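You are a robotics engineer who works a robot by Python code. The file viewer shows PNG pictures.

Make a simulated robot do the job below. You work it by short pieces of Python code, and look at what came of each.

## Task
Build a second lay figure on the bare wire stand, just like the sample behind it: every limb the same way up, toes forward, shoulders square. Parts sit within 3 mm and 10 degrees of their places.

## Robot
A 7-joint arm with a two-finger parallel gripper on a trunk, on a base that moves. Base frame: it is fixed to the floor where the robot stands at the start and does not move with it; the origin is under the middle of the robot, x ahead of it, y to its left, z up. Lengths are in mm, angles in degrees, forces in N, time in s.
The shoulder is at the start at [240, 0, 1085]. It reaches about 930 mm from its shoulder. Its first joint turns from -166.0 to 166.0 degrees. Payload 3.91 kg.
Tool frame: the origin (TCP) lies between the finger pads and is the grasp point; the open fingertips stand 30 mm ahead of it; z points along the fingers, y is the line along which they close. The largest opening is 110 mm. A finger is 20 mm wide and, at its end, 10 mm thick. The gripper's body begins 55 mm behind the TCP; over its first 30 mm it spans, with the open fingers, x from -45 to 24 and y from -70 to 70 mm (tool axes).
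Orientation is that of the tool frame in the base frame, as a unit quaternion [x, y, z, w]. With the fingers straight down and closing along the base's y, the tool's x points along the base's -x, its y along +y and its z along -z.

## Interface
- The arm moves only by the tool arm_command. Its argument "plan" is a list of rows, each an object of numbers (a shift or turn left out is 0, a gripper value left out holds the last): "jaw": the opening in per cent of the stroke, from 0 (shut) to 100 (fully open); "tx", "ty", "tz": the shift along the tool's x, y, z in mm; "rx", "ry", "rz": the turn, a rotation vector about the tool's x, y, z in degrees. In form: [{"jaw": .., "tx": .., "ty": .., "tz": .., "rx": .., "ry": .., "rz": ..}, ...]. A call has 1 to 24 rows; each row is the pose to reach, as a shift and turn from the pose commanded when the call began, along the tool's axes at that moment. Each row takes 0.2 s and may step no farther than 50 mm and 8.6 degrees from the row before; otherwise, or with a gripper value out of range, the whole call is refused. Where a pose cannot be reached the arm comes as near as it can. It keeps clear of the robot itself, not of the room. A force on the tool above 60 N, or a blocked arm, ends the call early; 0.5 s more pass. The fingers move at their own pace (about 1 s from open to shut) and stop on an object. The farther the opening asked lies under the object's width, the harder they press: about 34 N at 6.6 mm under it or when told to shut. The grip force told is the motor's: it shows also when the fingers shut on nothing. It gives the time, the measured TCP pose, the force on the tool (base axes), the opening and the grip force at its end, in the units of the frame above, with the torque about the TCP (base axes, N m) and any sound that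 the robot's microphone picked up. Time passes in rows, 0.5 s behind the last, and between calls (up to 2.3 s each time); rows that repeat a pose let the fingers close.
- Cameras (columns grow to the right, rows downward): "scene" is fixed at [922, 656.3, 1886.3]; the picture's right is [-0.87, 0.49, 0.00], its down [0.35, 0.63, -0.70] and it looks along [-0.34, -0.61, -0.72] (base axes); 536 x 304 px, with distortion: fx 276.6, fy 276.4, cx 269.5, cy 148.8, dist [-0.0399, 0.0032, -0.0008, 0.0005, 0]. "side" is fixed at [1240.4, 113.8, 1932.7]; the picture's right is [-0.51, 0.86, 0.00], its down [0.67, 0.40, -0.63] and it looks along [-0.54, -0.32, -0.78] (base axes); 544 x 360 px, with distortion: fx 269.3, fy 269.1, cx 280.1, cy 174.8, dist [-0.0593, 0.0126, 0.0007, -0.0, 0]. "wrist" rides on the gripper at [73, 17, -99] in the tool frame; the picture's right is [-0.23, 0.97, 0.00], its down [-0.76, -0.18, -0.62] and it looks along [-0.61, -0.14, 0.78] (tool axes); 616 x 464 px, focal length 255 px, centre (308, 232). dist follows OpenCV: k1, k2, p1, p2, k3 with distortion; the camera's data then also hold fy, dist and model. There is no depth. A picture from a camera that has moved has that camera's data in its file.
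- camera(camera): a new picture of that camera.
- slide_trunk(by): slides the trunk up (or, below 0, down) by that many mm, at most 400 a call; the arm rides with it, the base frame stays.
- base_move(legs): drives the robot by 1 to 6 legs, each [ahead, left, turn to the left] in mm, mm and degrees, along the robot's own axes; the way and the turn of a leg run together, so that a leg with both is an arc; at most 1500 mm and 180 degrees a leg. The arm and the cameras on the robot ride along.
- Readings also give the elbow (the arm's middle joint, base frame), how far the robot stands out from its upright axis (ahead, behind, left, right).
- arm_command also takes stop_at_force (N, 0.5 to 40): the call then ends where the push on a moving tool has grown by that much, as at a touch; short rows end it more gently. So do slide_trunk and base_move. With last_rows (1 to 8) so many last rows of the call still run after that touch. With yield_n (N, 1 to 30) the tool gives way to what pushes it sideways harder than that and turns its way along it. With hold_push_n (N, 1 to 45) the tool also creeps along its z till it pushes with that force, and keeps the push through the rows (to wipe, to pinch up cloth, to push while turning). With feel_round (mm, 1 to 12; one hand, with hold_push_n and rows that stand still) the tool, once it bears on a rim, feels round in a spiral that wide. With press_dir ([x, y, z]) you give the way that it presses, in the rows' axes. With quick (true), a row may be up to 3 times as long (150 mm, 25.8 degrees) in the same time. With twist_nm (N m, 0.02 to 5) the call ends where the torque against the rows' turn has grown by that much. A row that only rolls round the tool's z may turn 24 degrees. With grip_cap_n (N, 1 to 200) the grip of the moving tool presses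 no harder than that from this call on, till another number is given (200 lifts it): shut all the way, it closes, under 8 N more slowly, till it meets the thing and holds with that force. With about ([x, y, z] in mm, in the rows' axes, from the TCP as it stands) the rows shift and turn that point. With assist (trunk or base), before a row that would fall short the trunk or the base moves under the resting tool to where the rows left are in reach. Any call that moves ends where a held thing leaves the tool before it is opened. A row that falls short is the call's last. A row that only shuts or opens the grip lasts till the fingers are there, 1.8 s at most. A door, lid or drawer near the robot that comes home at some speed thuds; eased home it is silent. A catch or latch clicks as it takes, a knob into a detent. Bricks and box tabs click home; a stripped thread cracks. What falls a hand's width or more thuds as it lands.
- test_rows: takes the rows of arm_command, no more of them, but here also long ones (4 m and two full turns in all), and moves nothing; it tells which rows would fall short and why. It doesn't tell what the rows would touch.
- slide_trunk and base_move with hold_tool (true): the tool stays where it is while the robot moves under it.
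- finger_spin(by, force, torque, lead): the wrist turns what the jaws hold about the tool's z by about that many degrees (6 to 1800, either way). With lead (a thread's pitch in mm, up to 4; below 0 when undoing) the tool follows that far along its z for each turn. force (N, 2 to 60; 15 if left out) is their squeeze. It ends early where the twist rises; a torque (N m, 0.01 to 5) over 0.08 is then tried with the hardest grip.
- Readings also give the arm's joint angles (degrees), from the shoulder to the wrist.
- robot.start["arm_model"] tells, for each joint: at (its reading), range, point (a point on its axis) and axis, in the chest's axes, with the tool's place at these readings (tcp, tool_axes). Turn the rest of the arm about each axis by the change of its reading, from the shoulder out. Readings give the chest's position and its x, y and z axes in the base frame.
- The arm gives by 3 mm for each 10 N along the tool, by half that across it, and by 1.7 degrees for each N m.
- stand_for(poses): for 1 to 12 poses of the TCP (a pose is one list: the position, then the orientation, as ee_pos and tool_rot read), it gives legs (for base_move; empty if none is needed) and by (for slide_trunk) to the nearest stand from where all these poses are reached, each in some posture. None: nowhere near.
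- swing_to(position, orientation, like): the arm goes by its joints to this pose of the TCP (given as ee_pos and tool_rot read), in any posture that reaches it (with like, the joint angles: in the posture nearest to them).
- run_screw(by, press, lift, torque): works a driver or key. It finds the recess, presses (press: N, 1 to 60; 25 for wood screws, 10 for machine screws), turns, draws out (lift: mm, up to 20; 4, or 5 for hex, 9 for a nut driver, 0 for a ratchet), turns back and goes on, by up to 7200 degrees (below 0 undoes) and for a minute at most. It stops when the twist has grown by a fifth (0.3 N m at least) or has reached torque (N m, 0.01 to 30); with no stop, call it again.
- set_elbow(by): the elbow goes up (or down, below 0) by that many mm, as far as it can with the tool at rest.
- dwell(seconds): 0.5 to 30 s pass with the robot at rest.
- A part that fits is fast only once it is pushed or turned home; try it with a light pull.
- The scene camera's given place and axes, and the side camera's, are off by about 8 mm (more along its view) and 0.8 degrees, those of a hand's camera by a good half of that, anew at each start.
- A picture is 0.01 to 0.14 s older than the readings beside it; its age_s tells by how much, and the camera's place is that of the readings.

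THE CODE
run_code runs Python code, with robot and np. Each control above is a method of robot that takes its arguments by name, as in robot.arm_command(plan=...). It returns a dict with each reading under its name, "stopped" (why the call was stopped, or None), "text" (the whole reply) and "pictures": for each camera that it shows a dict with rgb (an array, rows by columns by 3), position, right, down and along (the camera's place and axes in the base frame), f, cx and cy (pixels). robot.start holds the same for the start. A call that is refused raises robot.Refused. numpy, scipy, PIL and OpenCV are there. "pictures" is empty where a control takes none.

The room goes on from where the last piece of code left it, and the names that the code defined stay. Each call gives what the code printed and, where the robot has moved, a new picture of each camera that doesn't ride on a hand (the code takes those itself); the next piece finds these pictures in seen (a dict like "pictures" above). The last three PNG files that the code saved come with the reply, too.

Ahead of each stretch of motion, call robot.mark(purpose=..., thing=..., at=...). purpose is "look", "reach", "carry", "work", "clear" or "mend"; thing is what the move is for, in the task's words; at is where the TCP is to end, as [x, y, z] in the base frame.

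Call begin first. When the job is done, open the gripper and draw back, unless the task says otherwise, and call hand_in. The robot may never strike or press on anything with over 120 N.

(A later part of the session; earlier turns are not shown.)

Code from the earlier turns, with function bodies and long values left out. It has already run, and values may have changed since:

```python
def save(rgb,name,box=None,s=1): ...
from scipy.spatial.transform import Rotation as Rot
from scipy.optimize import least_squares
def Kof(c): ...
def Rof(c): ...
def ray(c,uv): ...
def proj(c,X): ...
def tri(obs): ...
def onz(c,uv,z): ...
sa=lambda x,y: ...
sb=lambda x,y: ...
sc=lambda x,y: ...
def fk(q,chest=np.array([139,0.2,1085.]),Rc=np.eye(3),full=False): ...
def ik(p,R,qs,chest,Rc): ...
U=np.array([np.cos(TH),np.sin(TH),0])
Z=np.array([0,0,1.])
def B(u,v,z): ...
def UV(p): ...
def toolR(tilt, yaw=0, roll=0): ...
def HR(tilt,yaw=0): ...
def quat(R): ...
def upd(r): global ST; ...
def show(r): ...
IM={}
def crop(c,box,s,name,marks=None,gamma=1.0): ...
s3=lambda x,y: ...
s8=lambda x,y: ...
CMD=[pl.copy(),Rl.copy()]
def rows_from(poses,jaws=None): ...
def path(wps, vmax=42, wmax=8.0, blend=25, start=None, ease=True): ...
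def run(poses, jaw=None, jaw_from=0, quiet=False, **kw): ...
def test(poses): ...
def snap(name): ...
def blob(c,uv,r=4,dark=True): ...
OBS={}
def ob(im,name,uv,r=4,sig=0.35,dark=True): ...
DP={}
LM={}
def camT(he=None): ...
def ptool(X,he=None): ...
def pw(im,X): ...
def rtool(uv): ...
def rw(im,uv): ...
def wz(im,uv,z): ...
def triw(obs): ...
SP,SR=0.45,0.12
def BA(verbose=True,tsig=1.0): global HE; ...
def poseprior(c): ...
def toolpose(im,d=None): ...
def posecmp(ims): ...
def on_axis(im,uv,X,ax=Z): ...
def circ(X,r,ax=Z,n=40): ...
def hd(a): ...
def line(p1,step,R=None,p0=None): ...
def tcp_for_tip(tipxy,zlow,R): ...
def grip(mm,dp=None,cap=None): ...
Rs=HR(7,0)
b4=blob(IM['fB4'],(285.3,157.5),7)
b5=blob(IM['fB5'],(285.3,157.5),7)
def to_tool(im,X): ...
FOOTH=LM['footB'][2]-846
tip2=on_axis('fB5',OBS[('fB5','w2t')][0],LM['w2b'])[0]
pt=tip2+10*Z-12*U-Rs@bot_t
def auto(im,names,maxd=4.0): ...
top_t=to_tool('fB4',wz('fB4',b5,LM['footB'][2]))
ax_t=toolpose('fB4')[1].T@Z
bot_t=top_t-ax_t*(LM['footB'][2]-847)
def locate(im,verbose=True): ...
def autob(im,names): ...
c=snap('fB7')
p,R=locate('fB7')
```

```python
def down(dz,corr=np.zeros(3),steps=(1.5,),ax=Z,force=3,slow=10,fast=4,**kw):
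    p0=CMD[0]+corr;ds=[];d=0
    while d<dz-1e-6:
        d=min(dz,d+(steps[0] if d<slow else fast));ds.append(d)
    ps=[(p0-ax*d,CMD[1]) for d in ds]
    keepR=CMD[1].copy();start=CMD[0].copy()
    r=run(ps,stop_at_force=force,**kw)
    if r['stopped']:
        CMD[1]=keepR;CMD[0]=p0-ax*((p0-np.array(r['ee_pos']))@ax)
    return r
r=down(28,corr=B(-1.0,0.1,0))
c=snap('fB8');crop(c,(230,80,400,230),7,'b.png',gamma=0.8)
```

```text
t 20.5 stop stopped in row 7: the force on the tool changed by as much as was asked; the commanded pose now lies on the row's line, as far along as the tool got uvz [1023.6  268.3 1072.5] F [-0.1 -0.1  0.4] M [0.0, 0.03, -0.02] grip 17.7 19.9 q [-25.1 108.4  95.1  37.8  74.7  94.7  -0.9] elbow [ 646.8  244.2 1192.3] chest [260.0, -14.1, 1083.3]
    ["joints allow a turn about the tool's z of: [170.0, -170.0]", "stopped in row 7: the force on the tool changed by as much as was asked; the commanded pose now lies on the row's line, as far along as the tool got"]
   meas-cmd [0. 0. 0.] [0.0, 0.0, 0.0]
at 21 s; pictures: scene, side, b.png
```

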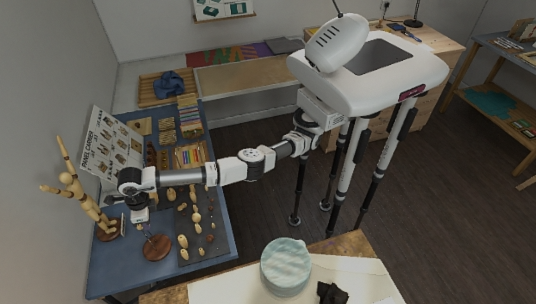

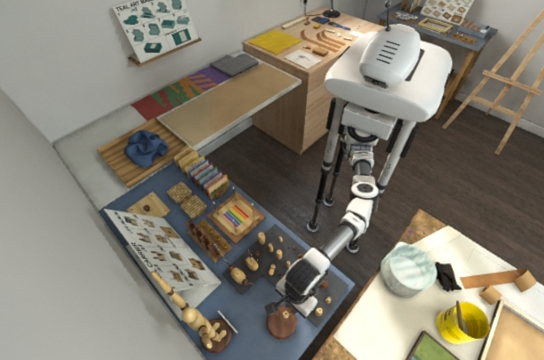

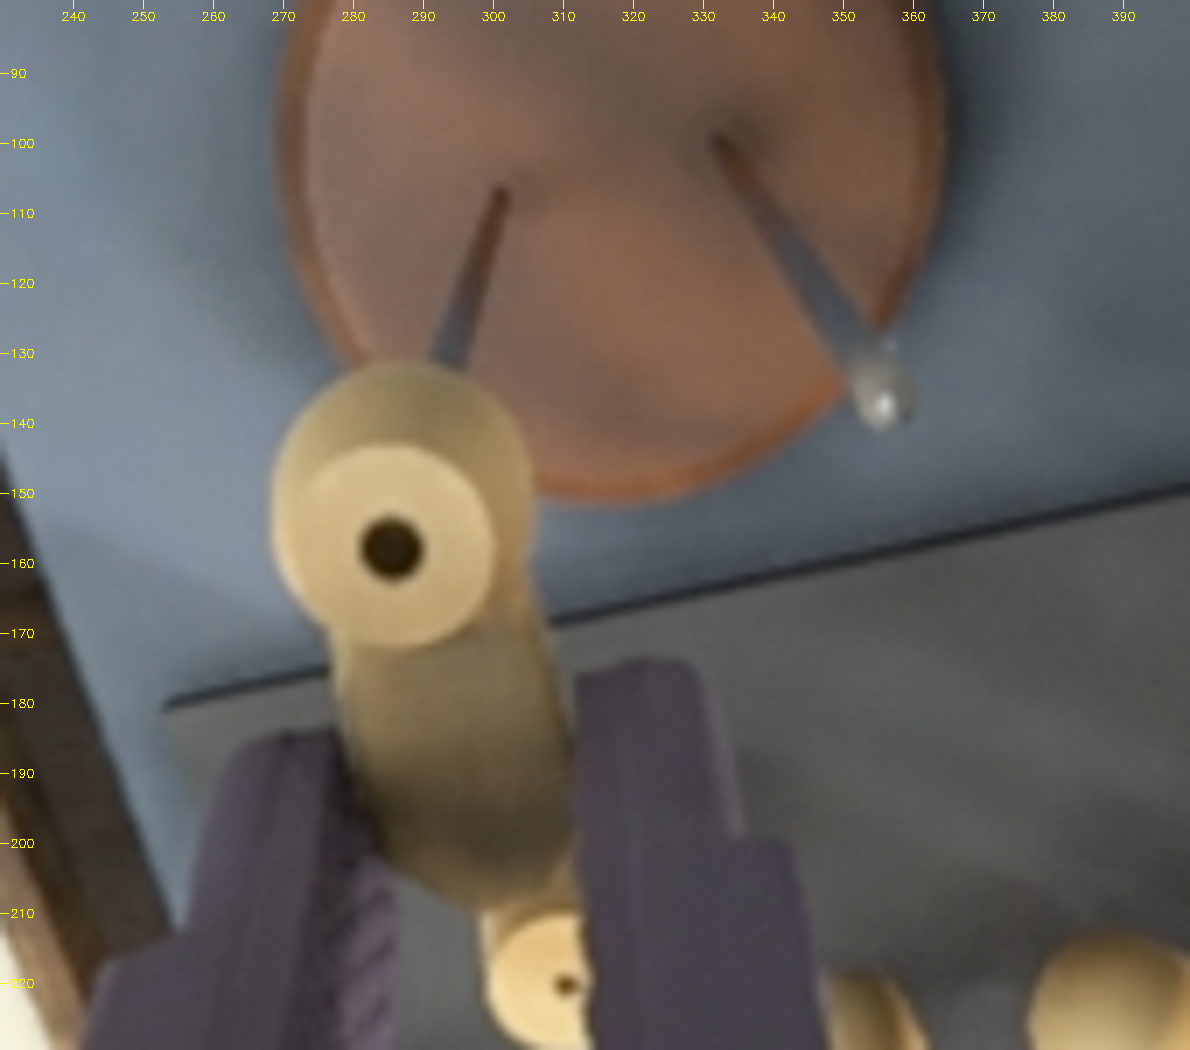

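```python
LEG=['elbowB','footA','foreA','shinA','upperA','upperB','thighA','kneeA','chest']
auto('fB8',LEG);autob('fB8',['w1t','armLt'])
ob('fB8','w2b',(301.2,107.2),0,0.7);ob('fB8','w1b',(332.3,99.8),0,0.7);ob('fB7','w2b',(302.3,107),0,0.7);ob('fB7','w1b',(332.8,99.6),0,0.7)
ob('fB8','thighB',(310.4,220),3)
BA(False)
for im in('fB6','fB7','fB8'):
    p,R=toolpose(im);print(im,UV(p),'cmd',UV(IM[im]['cp']),'tip - bottom',UV(LM['w2t']-(p+R@bot_t)))
print(UV(LM['w2t']),UV(LM['w2b']),UV(LM['w1t']),UV(LM['w1b']),UV(LM['footB']))
def wire_pts(X,r=1.75,h=(0,4,8,20,40,60)):
    return np.vstack([circ(X-Z*d,r if d>3 else .3,n=12) for d in h])
crop(IM['fB8'],(260,90,375,180),12,'b.png',gamma=0.8,marks=np.vstack([pw('fB8',wire_pts(LM['w2t'])),pw('fB8',wire_pts(LM['w1t']))]))
crop(IM['fB8'],(330,110,380,160),20,'a.png',gamma=0.8)
```

```text
fB8 {'elbowB': [0.5, 0.3], 'footA': [0.6, 0.3], 'foreA': [0.3, 0.3], 'shinA': [0.6, 0.4], 'upperA': [0.7, 0.4], 'upperB': [0.4, 0.2], 'thighA': [0.9, 0.4], 'kneeA': [0.6, 0.4], 'chest': [1.4, -0.1]}
far fB8 thighB (310.4, 220) [316.9 221.8]
HE [-0.78, 2.39, 2.51, -0.36, 0.87, -0.12, 0.21] sd [0.49, 0.37, 0.58, 0.11, 0.11, 0.16, 0.68] cost 57.1 n 194
fB6 [1011.6  269.6 1090.9] cmd [1012.   268.2 1090.2] tip - bottom [ 12.5   0.4 -15.2]
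fB7 [1025.1  269.9 1080.3] cmd [1024.5  268.7 1079.2] tip - bottom [-1.   0.1 -4.6]
fB8 [1024.   269.  1071.9] cmd [1023.5  268.8 1072.5] tip - bottom [0.1 0.9 3.8]
[1052.2  270.  1042.5] [1052.7  268.6  855.3] [1052.   233.8 1042.9] [1052.6  232.7  855.4] [936.1 170.1 861.8]
at 21 s; pictures: b.png, a.png
```

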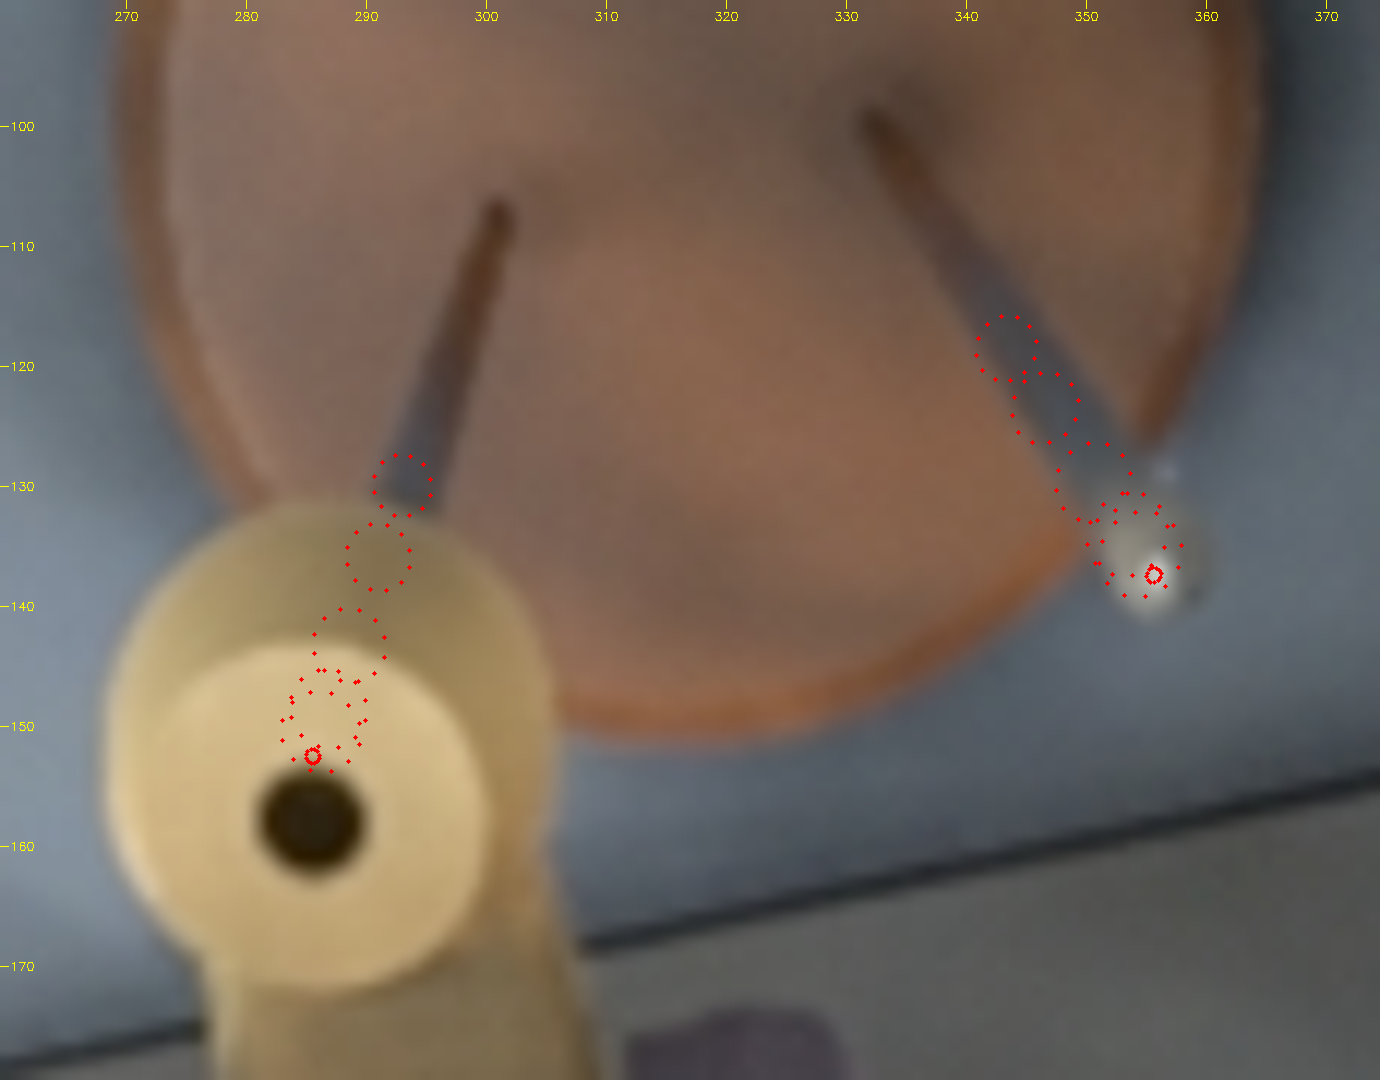

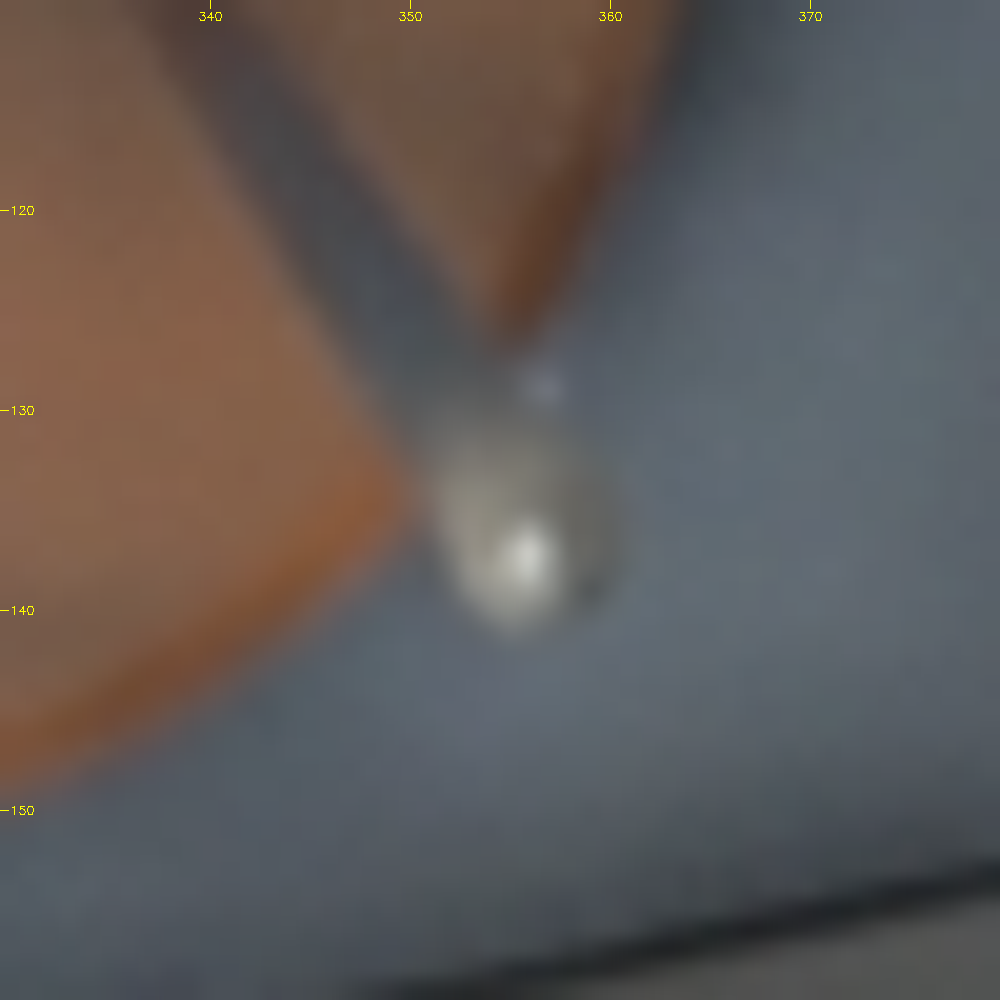

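```python
OBS.pop(('fB8','thighB'))
r=down(14,corr=B(-0.1,0.6,0),steps=(1.0,),slow=6,fast=2,force=6,grip_cap_n=34)
c=snap('fB9');crop(c,(230,80,400,230),7,'b.png',gamma=0.8)
```

```text
t 22.8 stop None uvz [1023.9  268.4 1059.1] F [ 0.7 -1.3 -0.7] M [0.01, 0.02, -0.03] grip 17.4 34.2 q [-26.2 107.6  95.2  39.9  74.9  93.4  -1.9] elbow [ 646.6  247.2 1188.4] chest [260.0, -14.1, 1083.3]
    ["joints allow a turn about the tool's z of: [170.0, -170.0]"]
   meas-cmd [ 0.5 -1.   0.6] [-0.02, 0.2, -0.13]
at 23 s; pictures: scene, side, b.png
```

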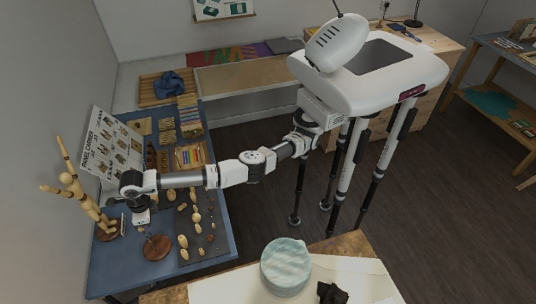

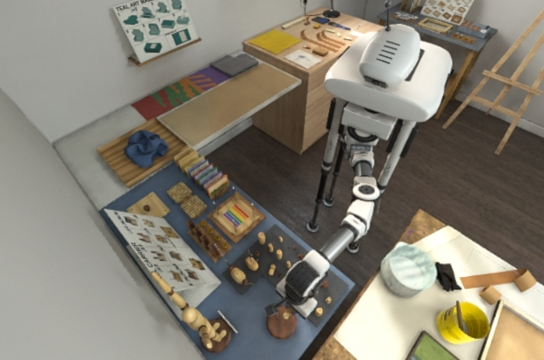

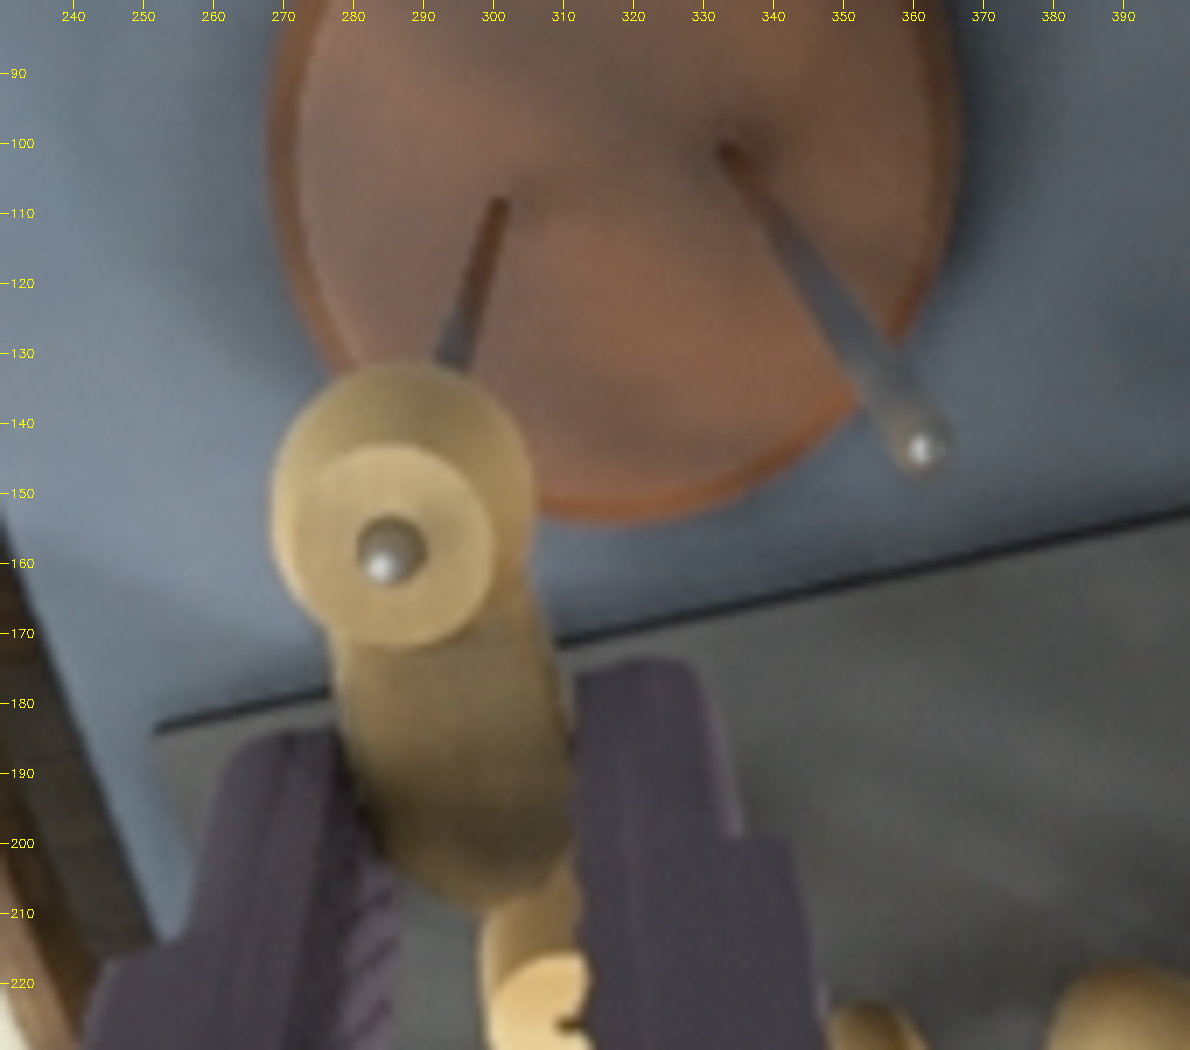

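```python
auto('fB9',LEG);autob('fB9',['w1t','armLt']);p,R=locate('fB9');print('tip - bottom',UV(LM['w2t']-(p+R@bot_t)),'tip in tool',(LM['w2t']-p)@R)
r=run(line(CMD[0]+B(0.2,-0.5,-104),5),stop_at_force=6)
c=snap('fB10');crop(c,(0,0,616,464),3,'b.png',gamma=0.8)
print('tip in tool',(LM['w2t']-CMD[0])@CMD[1])
```

```text
fB9 {'elbowB': [-0.2, 0.6], 'footA': [-0.1, 0.3], 'foreA': [-0.2, 0.3], 'shinA': [-0.3, 0.4], 'upperA': [-0.3, 0.3], 'upperB': [-0.0, 0.3], 'thighA': [-0.4, 0.4], 'kneeA': [-0.3, 0.4], 'chest': [-0.6, 0.9]}
fB9 true-cmd [0.69, 0.05, 0.32] rot [-0.03, 0.12, -0.06] {'elbowB': 0.2, 'footA': 0.1, 'foreA': 0.0, 'shinA': 0.1, 'upperA': 0.0, 'upperB': 0.0, 'thighA': 0.0, 'kneeA': 0.1, 'chest': 0.0, 'w1t': 0.2, 'armLt': 0.1}
tip - bottom [-0.   0.5 16.8] tip in tool [25.9 -0.6 19.5]
t 27.4 stop None uvz [1023.2  268.3  954.9] F [ 2.2 -0.6  0.4] M [-0.01, -0.06, 0.03] grip 17.4 33.6 q [-30.9 100.5  97.6  50.8  77.9  83.9  -6.9] elbow [ 637.   277.2 1144.7] chest [260.0, -14.1, 1083.4]
    ["joints allow a turn about the tool's z of: [180.0, -170.0]"]
   meas-cmd [-0.4 -0.6  0.4] [-0.04, 0.08, -0.02]
tip in tool [ 39.1  -1.1 -83.9]
at 27 s; pictures: scene, side, b.png
```

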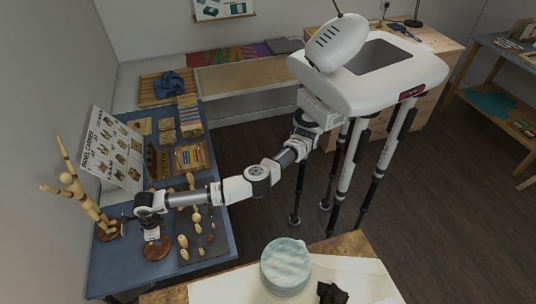

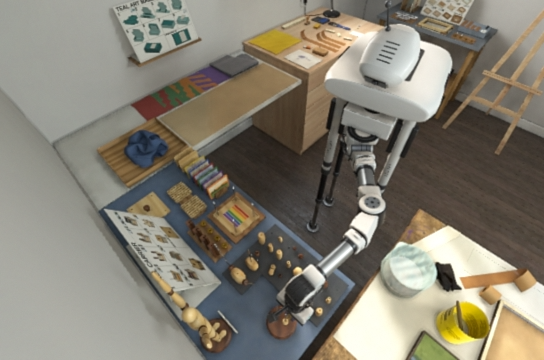

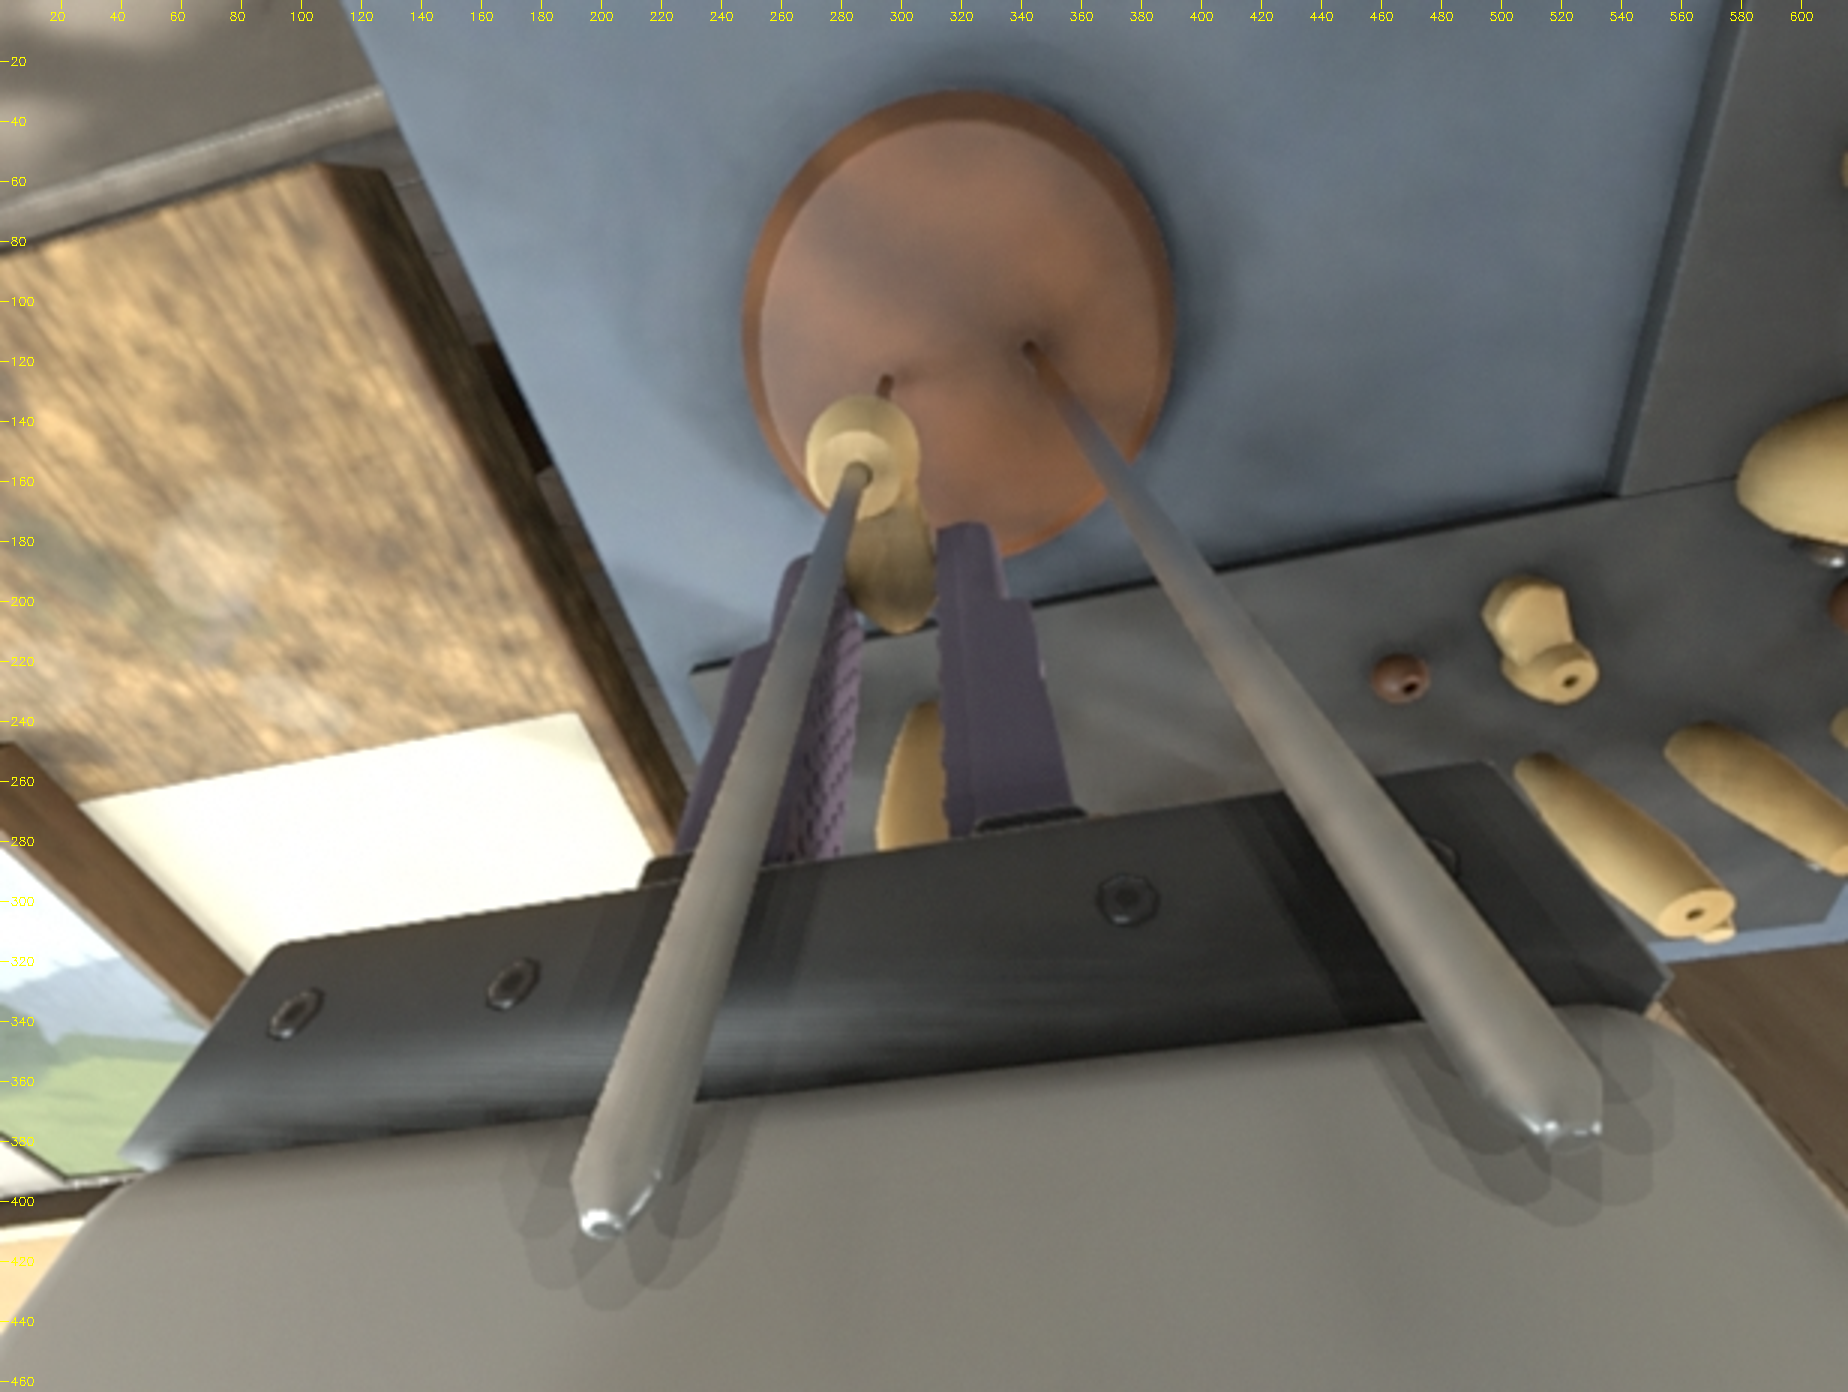

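```python
ps=line(CMD[0]+B(0.3,-0.2,-60),3)
ps+=line(ps[-1][0]+B(0,0,-6),1.5,p0=ps[-1][0])
k=CMD[1].copy();pend=ps[-1][0].copy()
r=run(ps,stop_at_force=4)
if r['stopped']: CMD[1]=k;CMD[0]=np.r_[pend[:2],r['ee_pos'][2]]
c=snap('fB11');crop(c,(0,0,616,464),3,'b.png',gamma=0.8)
print('foot bottom z',(CMD[0]+CMD[1]@bot_t)[2])
```

```text
t 33.0 stop None uvz [1024.5  268.7  890.7] F [0.2 0.7 2.8] M [-0.02, -0.05, 0.02] grip 17.4 33.9 q [-31.2  95.7  99.9  52.1  80.2  78.9  -7.6] elbow [ 637.2  282.  1113.9] chest [259.7, -14.1, 1083.4]
    ["joints allow a turn about the tool's z of: [180.0, -160.0]"]
   meas-cmd [ 0.5 -0.   2.2] [-0.04, 0.08, -0.13]
foot bottom z 855.4203632193112
at 33 s; pictures: scene, side, b.png
```

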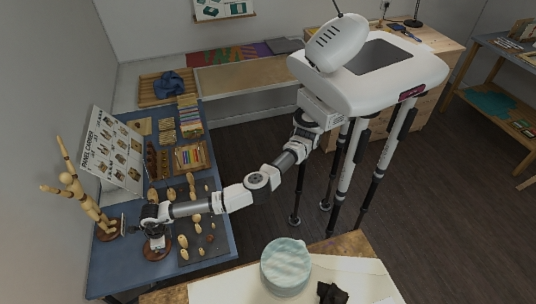

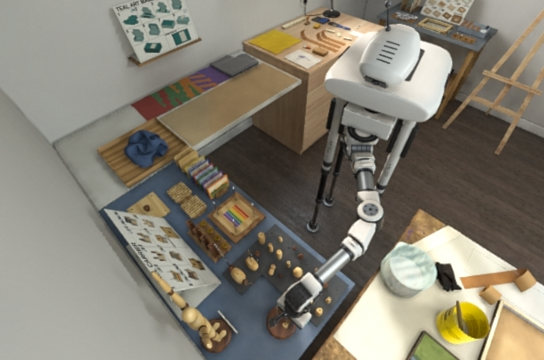

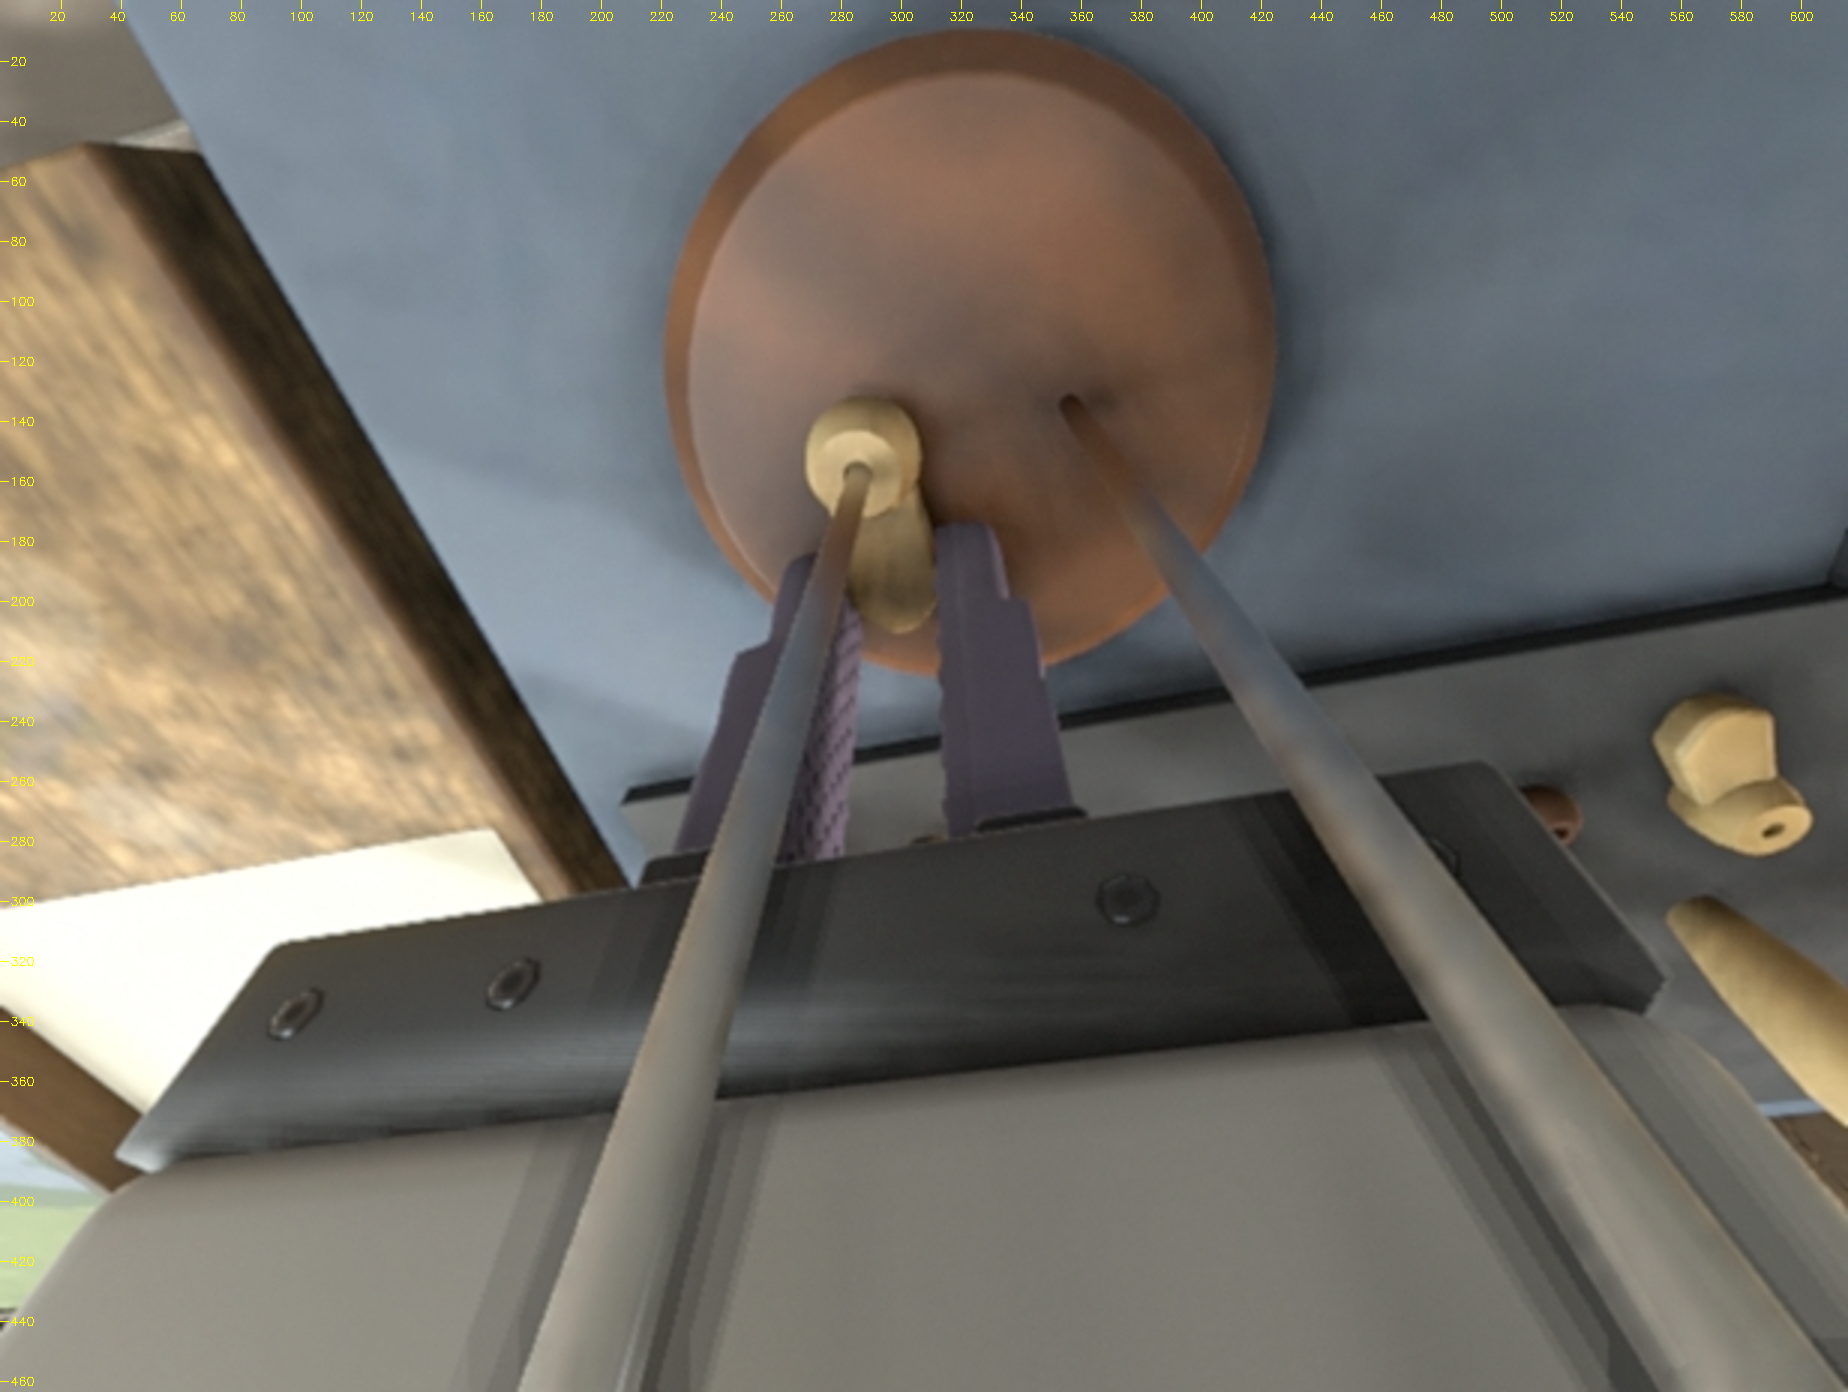

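```python
for im,uv in(('look1',(357,169.5)),('fB5',(395,127.5)),('fB1',(272,39.5))):
    X=wz(im,uv,852);d=UV(X-LM['footA']);print(im,UV(X),np.degrees(np.arctan2(d[1],d[0])))
robot.mark(purpose='clear',thing='first foot',at=(CMD[0]+90*Z).tolist())
grip(32)
RfA=HR(7,-165)
p=CMD[0].copy()
ps=path([(p+85*Z,Rs),(B(985,240,1020),HR(7,-15)),(B(950,130,1020),HR(7,-140)),(B(950,100,985),RfA)],blend=20);print(len(ps))
robot.mark(purpose='reach',thing='second foot',at=B(954,97,879).tolist())
run(ps)
c=snap('fA1');crop(c,(0,0,616,330),3,'a.png')
```

```text
look1 [959.4  99.2 852. ] 16.605038974539877
fB5 [958.9 100.6 852. ] 19.20050417507793
fB1 [954.8 106.6 852. ] 32.30394058790294
t 33.8 stop None uvz [1023.7  269.   888.7] F [1.1 0.7 2.5] M [-0.05, 0.01, 0.01] grip 32.2 0.0 q [-31.3  95.6 100.   52.3  80.3  78.7  -7.8] elbow [ 637.5  285.9 1113.2] chest [259.9, -14.0, 1083.4]
    ['mean force: [0.06, -0.15, 2.47]', "joints allow a turn about the tool's z of: [180.0, -160.0]"]
25
t 39.7 stop None uvz [948.9  99.3 984.9] F [ 0.   0.3 -0.2] M [-0.02, 0.01, 0.01] grip 32.2 0.1 q [-27.3  98.6  85.7  69.9  78.2 101.8 133. ] elbow [ 650.1  259.6 1143.1] chest [259.9, -14.1, 1083.4]
    ["joints allow a turn about the tool's z of: [40.0, -310.0]"]
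   meas-cmd [-1.1 -0.7 -0.1] [0.05, -0.0, 0.05]
at 40 s; pictures: scene, side, a.png
```

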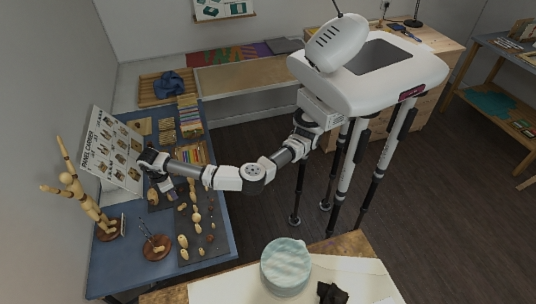

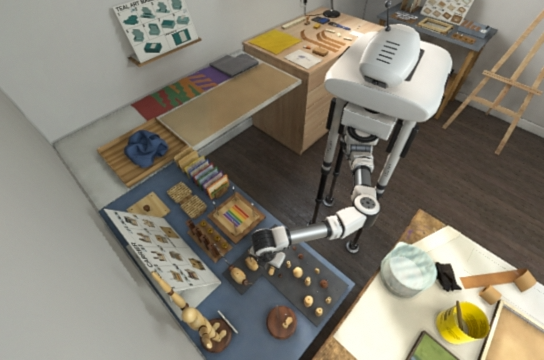

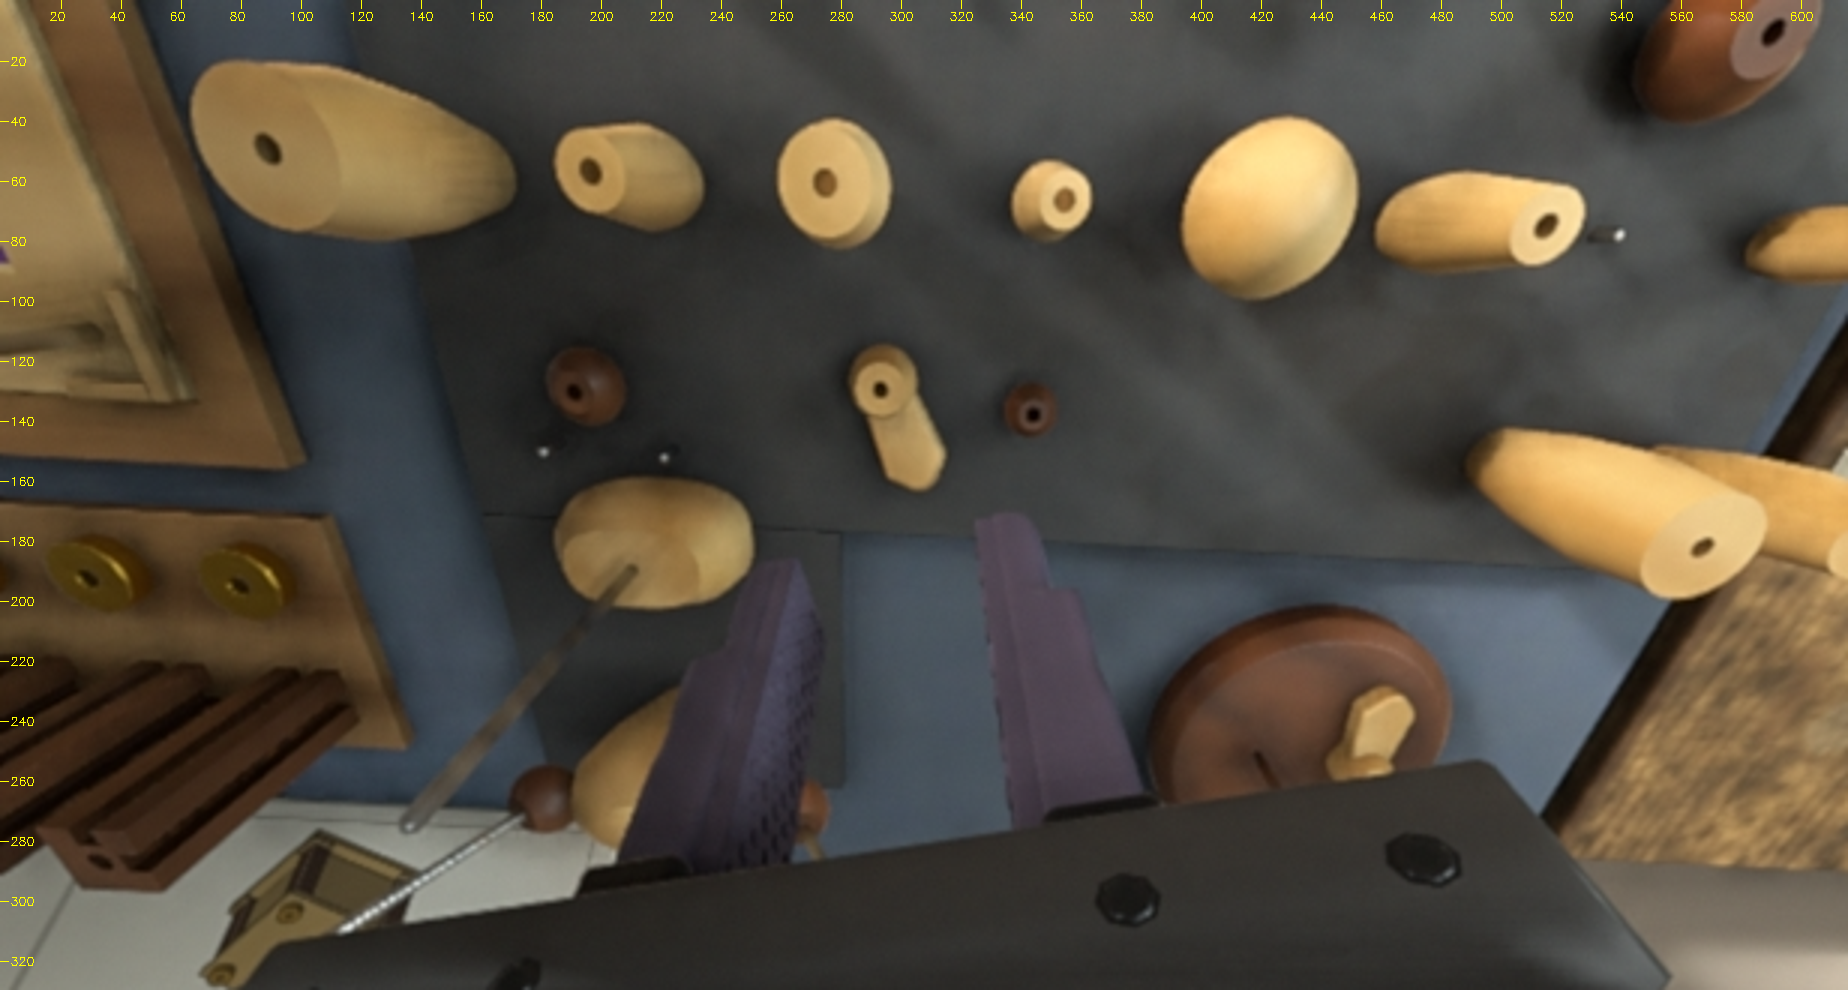

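```python
auto('fA1',['elbowB','footA','foreA','shinA','upperA','upperB','thighA','thighB','kneeA','waist'])
for n,uv in dict(pinP1=(221,151.7),pinP2=(180.6,150),pelvw=(210.5,189.5),pelvtip=(135.5,274.8),w1b=(419,251.5)).items(): ob('fA1',n,uv,0,0.8)
for im in('fB10',):
    ob(im,'elbowB',(469.3,228.6),3.5);ob(im,'footA',(523,226.3),4);ob(im,'shinA',(564.5,304),4);ob(im,'w1b',(342.3,115),0,0.7);ob(im,'w2b',(294.8,126.5),0,0.7)
    ob(im,'w2t',(199.5,408),0,2.0);ob(im,'w1t',(522,378),0,3.0)
BA();
crop(IM['fA1'],(260,100,340,180),12,'a.png',gamma=0.8)
```

```text
fA1 {'elbowB': [-0.5, -0.1], 'footA': [-0.3, 0.1], 'foreA': [-0.5, -0.2], 'shinA': [-0.8, -0.7], 'upperA': [-0.4, -0.4], 'upperB': [-0.6, -0.7], 'thighA': [-0.0, -0.3], 'thighB': [-0.9, -2.4], 'kneeA': [0.0, 0.1], 'waist': [-1.1, -0.4]}
HE [-1.05, 2.53, 2.34, -0.28, 0.83, -0.14, 0.08] sd [0.36, 0.28, 0.52, 0.08, 0.08, 0.12, 0.52] cost 41.8 n 258
W0 dp [-0.1, 0.07, 0.02] [0.03, -0.01, -0.07] cmd-meas [0.0, 0.0, 0.0]
fA1 dp [0.24, 0.29, 0.13] [0.02, 0.05, -0.03] cmd-meas [1.08, 0.67, 0.1]
fB1 dp [0.26, -0.79, -0.41] [-0.14, -0.06, 0.43] cmd-meas [1.13, 0.37, 0.1]
fB10 dp [0.05, 0.33, -0.24] [-0.07, -0.03, 0.04] cmd-meas [0.4, 0.58, -0.4]
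fB2 dp [-0.23, -0.24, -0.08] [-0.0, 0.0, -0.06] cmd-meas [-1.72, -0.06, -1.0]
fB3 dp [0.6, 0.34, 0.28] [0.0, -0.02, -0.07] cmd-meas [-0.51, -0.48, 1.8]
fB4 dp [-0.07, 0.31, 0.19] [0.0, 0.03, -0.04] cmd-meas [-1.22, -0.02, -1.9]
fB5 dp [-0.37, 0.67, 0.49] [-0.03, 0.04, -0.08] cmd-meas [-0.37, 1.18, -0.7]
fB6 dp [-0.24, -0.48, 0.04] [-0.01, 0.07, 0.01] cmd-meas [1.35, -2.29, -0.47]
fB7 dp [0.24, -0.21, 0.52] [0.02, 0.05, 0.05] cmd-meas [-0.01, -2.05, -0.97]
fB8 dp [-0.19, 0.03, -0.45] [0.08, 0.02, 0.01] cmd-meas [-0.11, 0.5, 0.0]
fB9 dp [0.31, -0.16, 0.17] [-0.01, -0.0, -0.0] cmd-meas [-0.5, 1.03, -0.6]
look1 dp [-0.53, -0.16, -0.79] [0.03, 0.05, 0.01] cmd-meas [-0.21, -0.67, -0.7]
armLt [1051.7  129.1 1017.1] sd [0.5 0.8 1.2] {'fB5': 0.4, 'fB6': 0.1, 'fB7': 0.2, 'fB8': 0.2, 'fB9': 0.2}
chest [1051.5   26.4  913.4] sd [0.5 0.5 0.7] {'fB5': 0.2, 'fB6': 0.0, 'fB7': 0.1, 'fB8': 0.1, 'fB9': 0.0, 'look1': 0.1}
elbowA [809.8 102.  857.6] sd [1.3 1.  1.6] {'W0': 0.1, 'fB6': 0.1}
elbowB [933.8 134.2 858.7] sd [0.3 0.3 0.6] {'W0': 0.6, 'fA1': 0.1, 'fB1': 0.1, 'fB10': 0.1, 'fB2': 0.2, 'fB3': 0.0, 'fB4': 0.0, 'fB5': 0.1, 'fB6': 0.0, 'fB7': 0.2, 'fB8': 0.1, 'fB9': 0.2, 'look1': 0.1}
footA [928.5  90.  861.4] sd [0.4 0.3 0.7] {'fA1': 0.0, 'fB10': 0.1, 'fB5': 0.1, 'fB6': 0.1, 'fB7': 0.0, 'fB8': 0.1, 'fB9': 0.1, 'look1': 0.1}
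footB [936.1 170.2 861.4] sd [0.4 0.4 1.5] {'W0': 0.1, 'fB1': 0.1, 'fB2': 0.0, 'fB3': 0.1, 'look1': 0.2}
foreA [882.4 131.7 888.2] sd [0.3 0.3 0.7] {'W0': 0.3, 'fA1': 0.1, 'fB1': 0.2, 'fB2': 0.1, 'fB3': 0.0, 'fB4': 0.0, 'fB5': 0.1, 'fB6': 0.1, 'fB7': 0.2, 'fB8': 0.1, 'fB9': 0.1, 'look1': 0.2}
head [881.8 181.6 872.9] sd [0.5 0.6 1.3] {'W0': 0.2, 'fB1': 0.3, 'fB6': 0.2, 'look1': 0.6}
kneeA [932.8   3.9 863.2] sd [0.5 0.5 0.8] {'fA1': 0.1, 'fB5': 0.1, 'fB6': 0.1, 'fB7': 0.1, 'fB8': 0.2, 'fB9': 0.1, 'look1': 0.1}
kneeB [820.1 144.3 863.4] sd [0.6 0.4 0.9] {'W0': 0.7, 'fB1': 0.3, 'fB2': 0.2, 'fB3': 0.1, 'fB4': 0.1, 'fB5': 0.9}
pelvtip [978.1  19.4 993. ] sd [0.6 0.6 0.8] {'fA1': 0.6, 'fB5': 0.4, 'look1': 0.6}
pelvw [978.1  19.2 881.2] sd [0.6 0.8 1.3] {'fA1': 0.1, 'fB5': 0.3, 'fB6': 0.3, 'look1': 0.2}
pin0 [822.7 -17.9 852.6] sd [1.3 1.1 1.7] {'W0': 0.4, 'fB5': 0.3}
pinA [822.6 182.2 853.6] sd [0.7 0.6 1.3] {'W0': 0.2, 'fB1': 0.3, 'fB2': 0.5, 'fB3': 0.3}
pinP1 [951.6  24.5 856.7] sd [0.6 0.8 1.6] {'fA1': 0.3, 'fB5': 0.2, 'fB6': 0.6, 'look1': 0.1}
pinP2 [951.6 -11.7 856.6] sd [0.7 1.  1.6] {'fA1': 0.1, 'fB5': 0.2, 'fB6': 0.2, 'look1': 0.1}
pinW [822.2 283.5 851.5] sd [1.9 4.6 5.6] {'fB1': 0.3, 'fB2': 0.3}
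shinA [882.1  81.7 911.2] sd [0.4 0.3 0.6] {'W0': 0.1, 'fA1': 0.1, 'fB10': 0.1, 'fB5': 0.1, 'fB6': 0.1, 'fB7': 0.1, 'fB8': 0.0, 'fB9': 0.0, 'look1': 0.1}
shinB [943.  330.6 912.1] sd [0.5 0.7 1. ] {'fB5': 0.1, 'look1': 0.1}
thighA [881.6 -18.  921.3] sd [0.6 0.5 0.7] {'W0': 0.0, 'fA1': 0.0, 'fB5': 0.1, 'fB6': 0.1, 'fB7': 0.3, 'fB8': 0.1, 'fB9': 0.0, 'look1': 0.2}
thighB [943.1 281.3 921.2] sd [0.5 0.8 1.1] {'fA1': 0.1, 'fB1': 0.2, 'fB5': 0.6, 'look1': 0.1}
upperA [881.9  31.8 899.2] sd [0.5 0.5 0.7] {'W0': 0.0, 'fA1': 0.0, 'fB5': 0.1, 'fB6': 0.0, 'fB7': 0.0, 'fB8': 0.0, 'fB9': 0.0}
upperB [882.8 231.5 899.4] sd [0.3 0.3 0.6] {'W0': 0.2, 'fA1': 0.1, 'fB2': 0.1, 'fB6': 0.1, 'fB7': 0.3, 'fB8': 0.0, 'fB9': 0.1, 'look1': 0.1}
w1b [1052.7  232.8  855.6] sd [0.4 0.4 0.8] {'fA1': 0.6, 'fB1': 0.2, 'fB10': 0.2, 'fB2': 0.2, 'fB3': 0.5, 'fB5': 0.5, 'fB7': 0.4, 'fB8': 0.1, 'look1': 0.2}
w1t [1052.   233.6 1044.4] sd [0.3 0.3 0.7] {'fB10': 2.7, 'fB5': 0.3, 'fB6': 0.1, 'fB7': 0.3, 'fB8': 0.2, 'fB9': 0.0}
w2b [1052.6  268.6  855.7] sd [0.4 0.5 1. ] {'fB10': 0.3, 'fB2': 0.2, 'fB5': 0.4, 'fB6': 0.3, 'fB7': 0.3, 'fB8': 0.4, 'look1': 0.2}
w2t [1052.2  269.5 1044.3] sd [0.3 0.4 0.7] {'fB10': 0.2, 'fB5': 0.1, 'fB6': 0.1}
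waist [845.  282.9 870.4] sd [0.4 0.9 1.2] {'fA1': 0.1, 'fB1': 0.2, 'fB2': 0.1, 'look1': 0.1}
tips [[0.3, -1.0], [0.4, 0.7], [-0.4, -1.5], [-0.2, 0.8], [-1.6, 0.0], [0.6, -1.2], [0.9, 0.0], [-1.2, 0.1], [0.0, -0.8], [1.1, 0.3], [-1.5, -0.3], [0.2, -1.2], [1.1, 0.8]]
at 40 s; pictures: a.png
```

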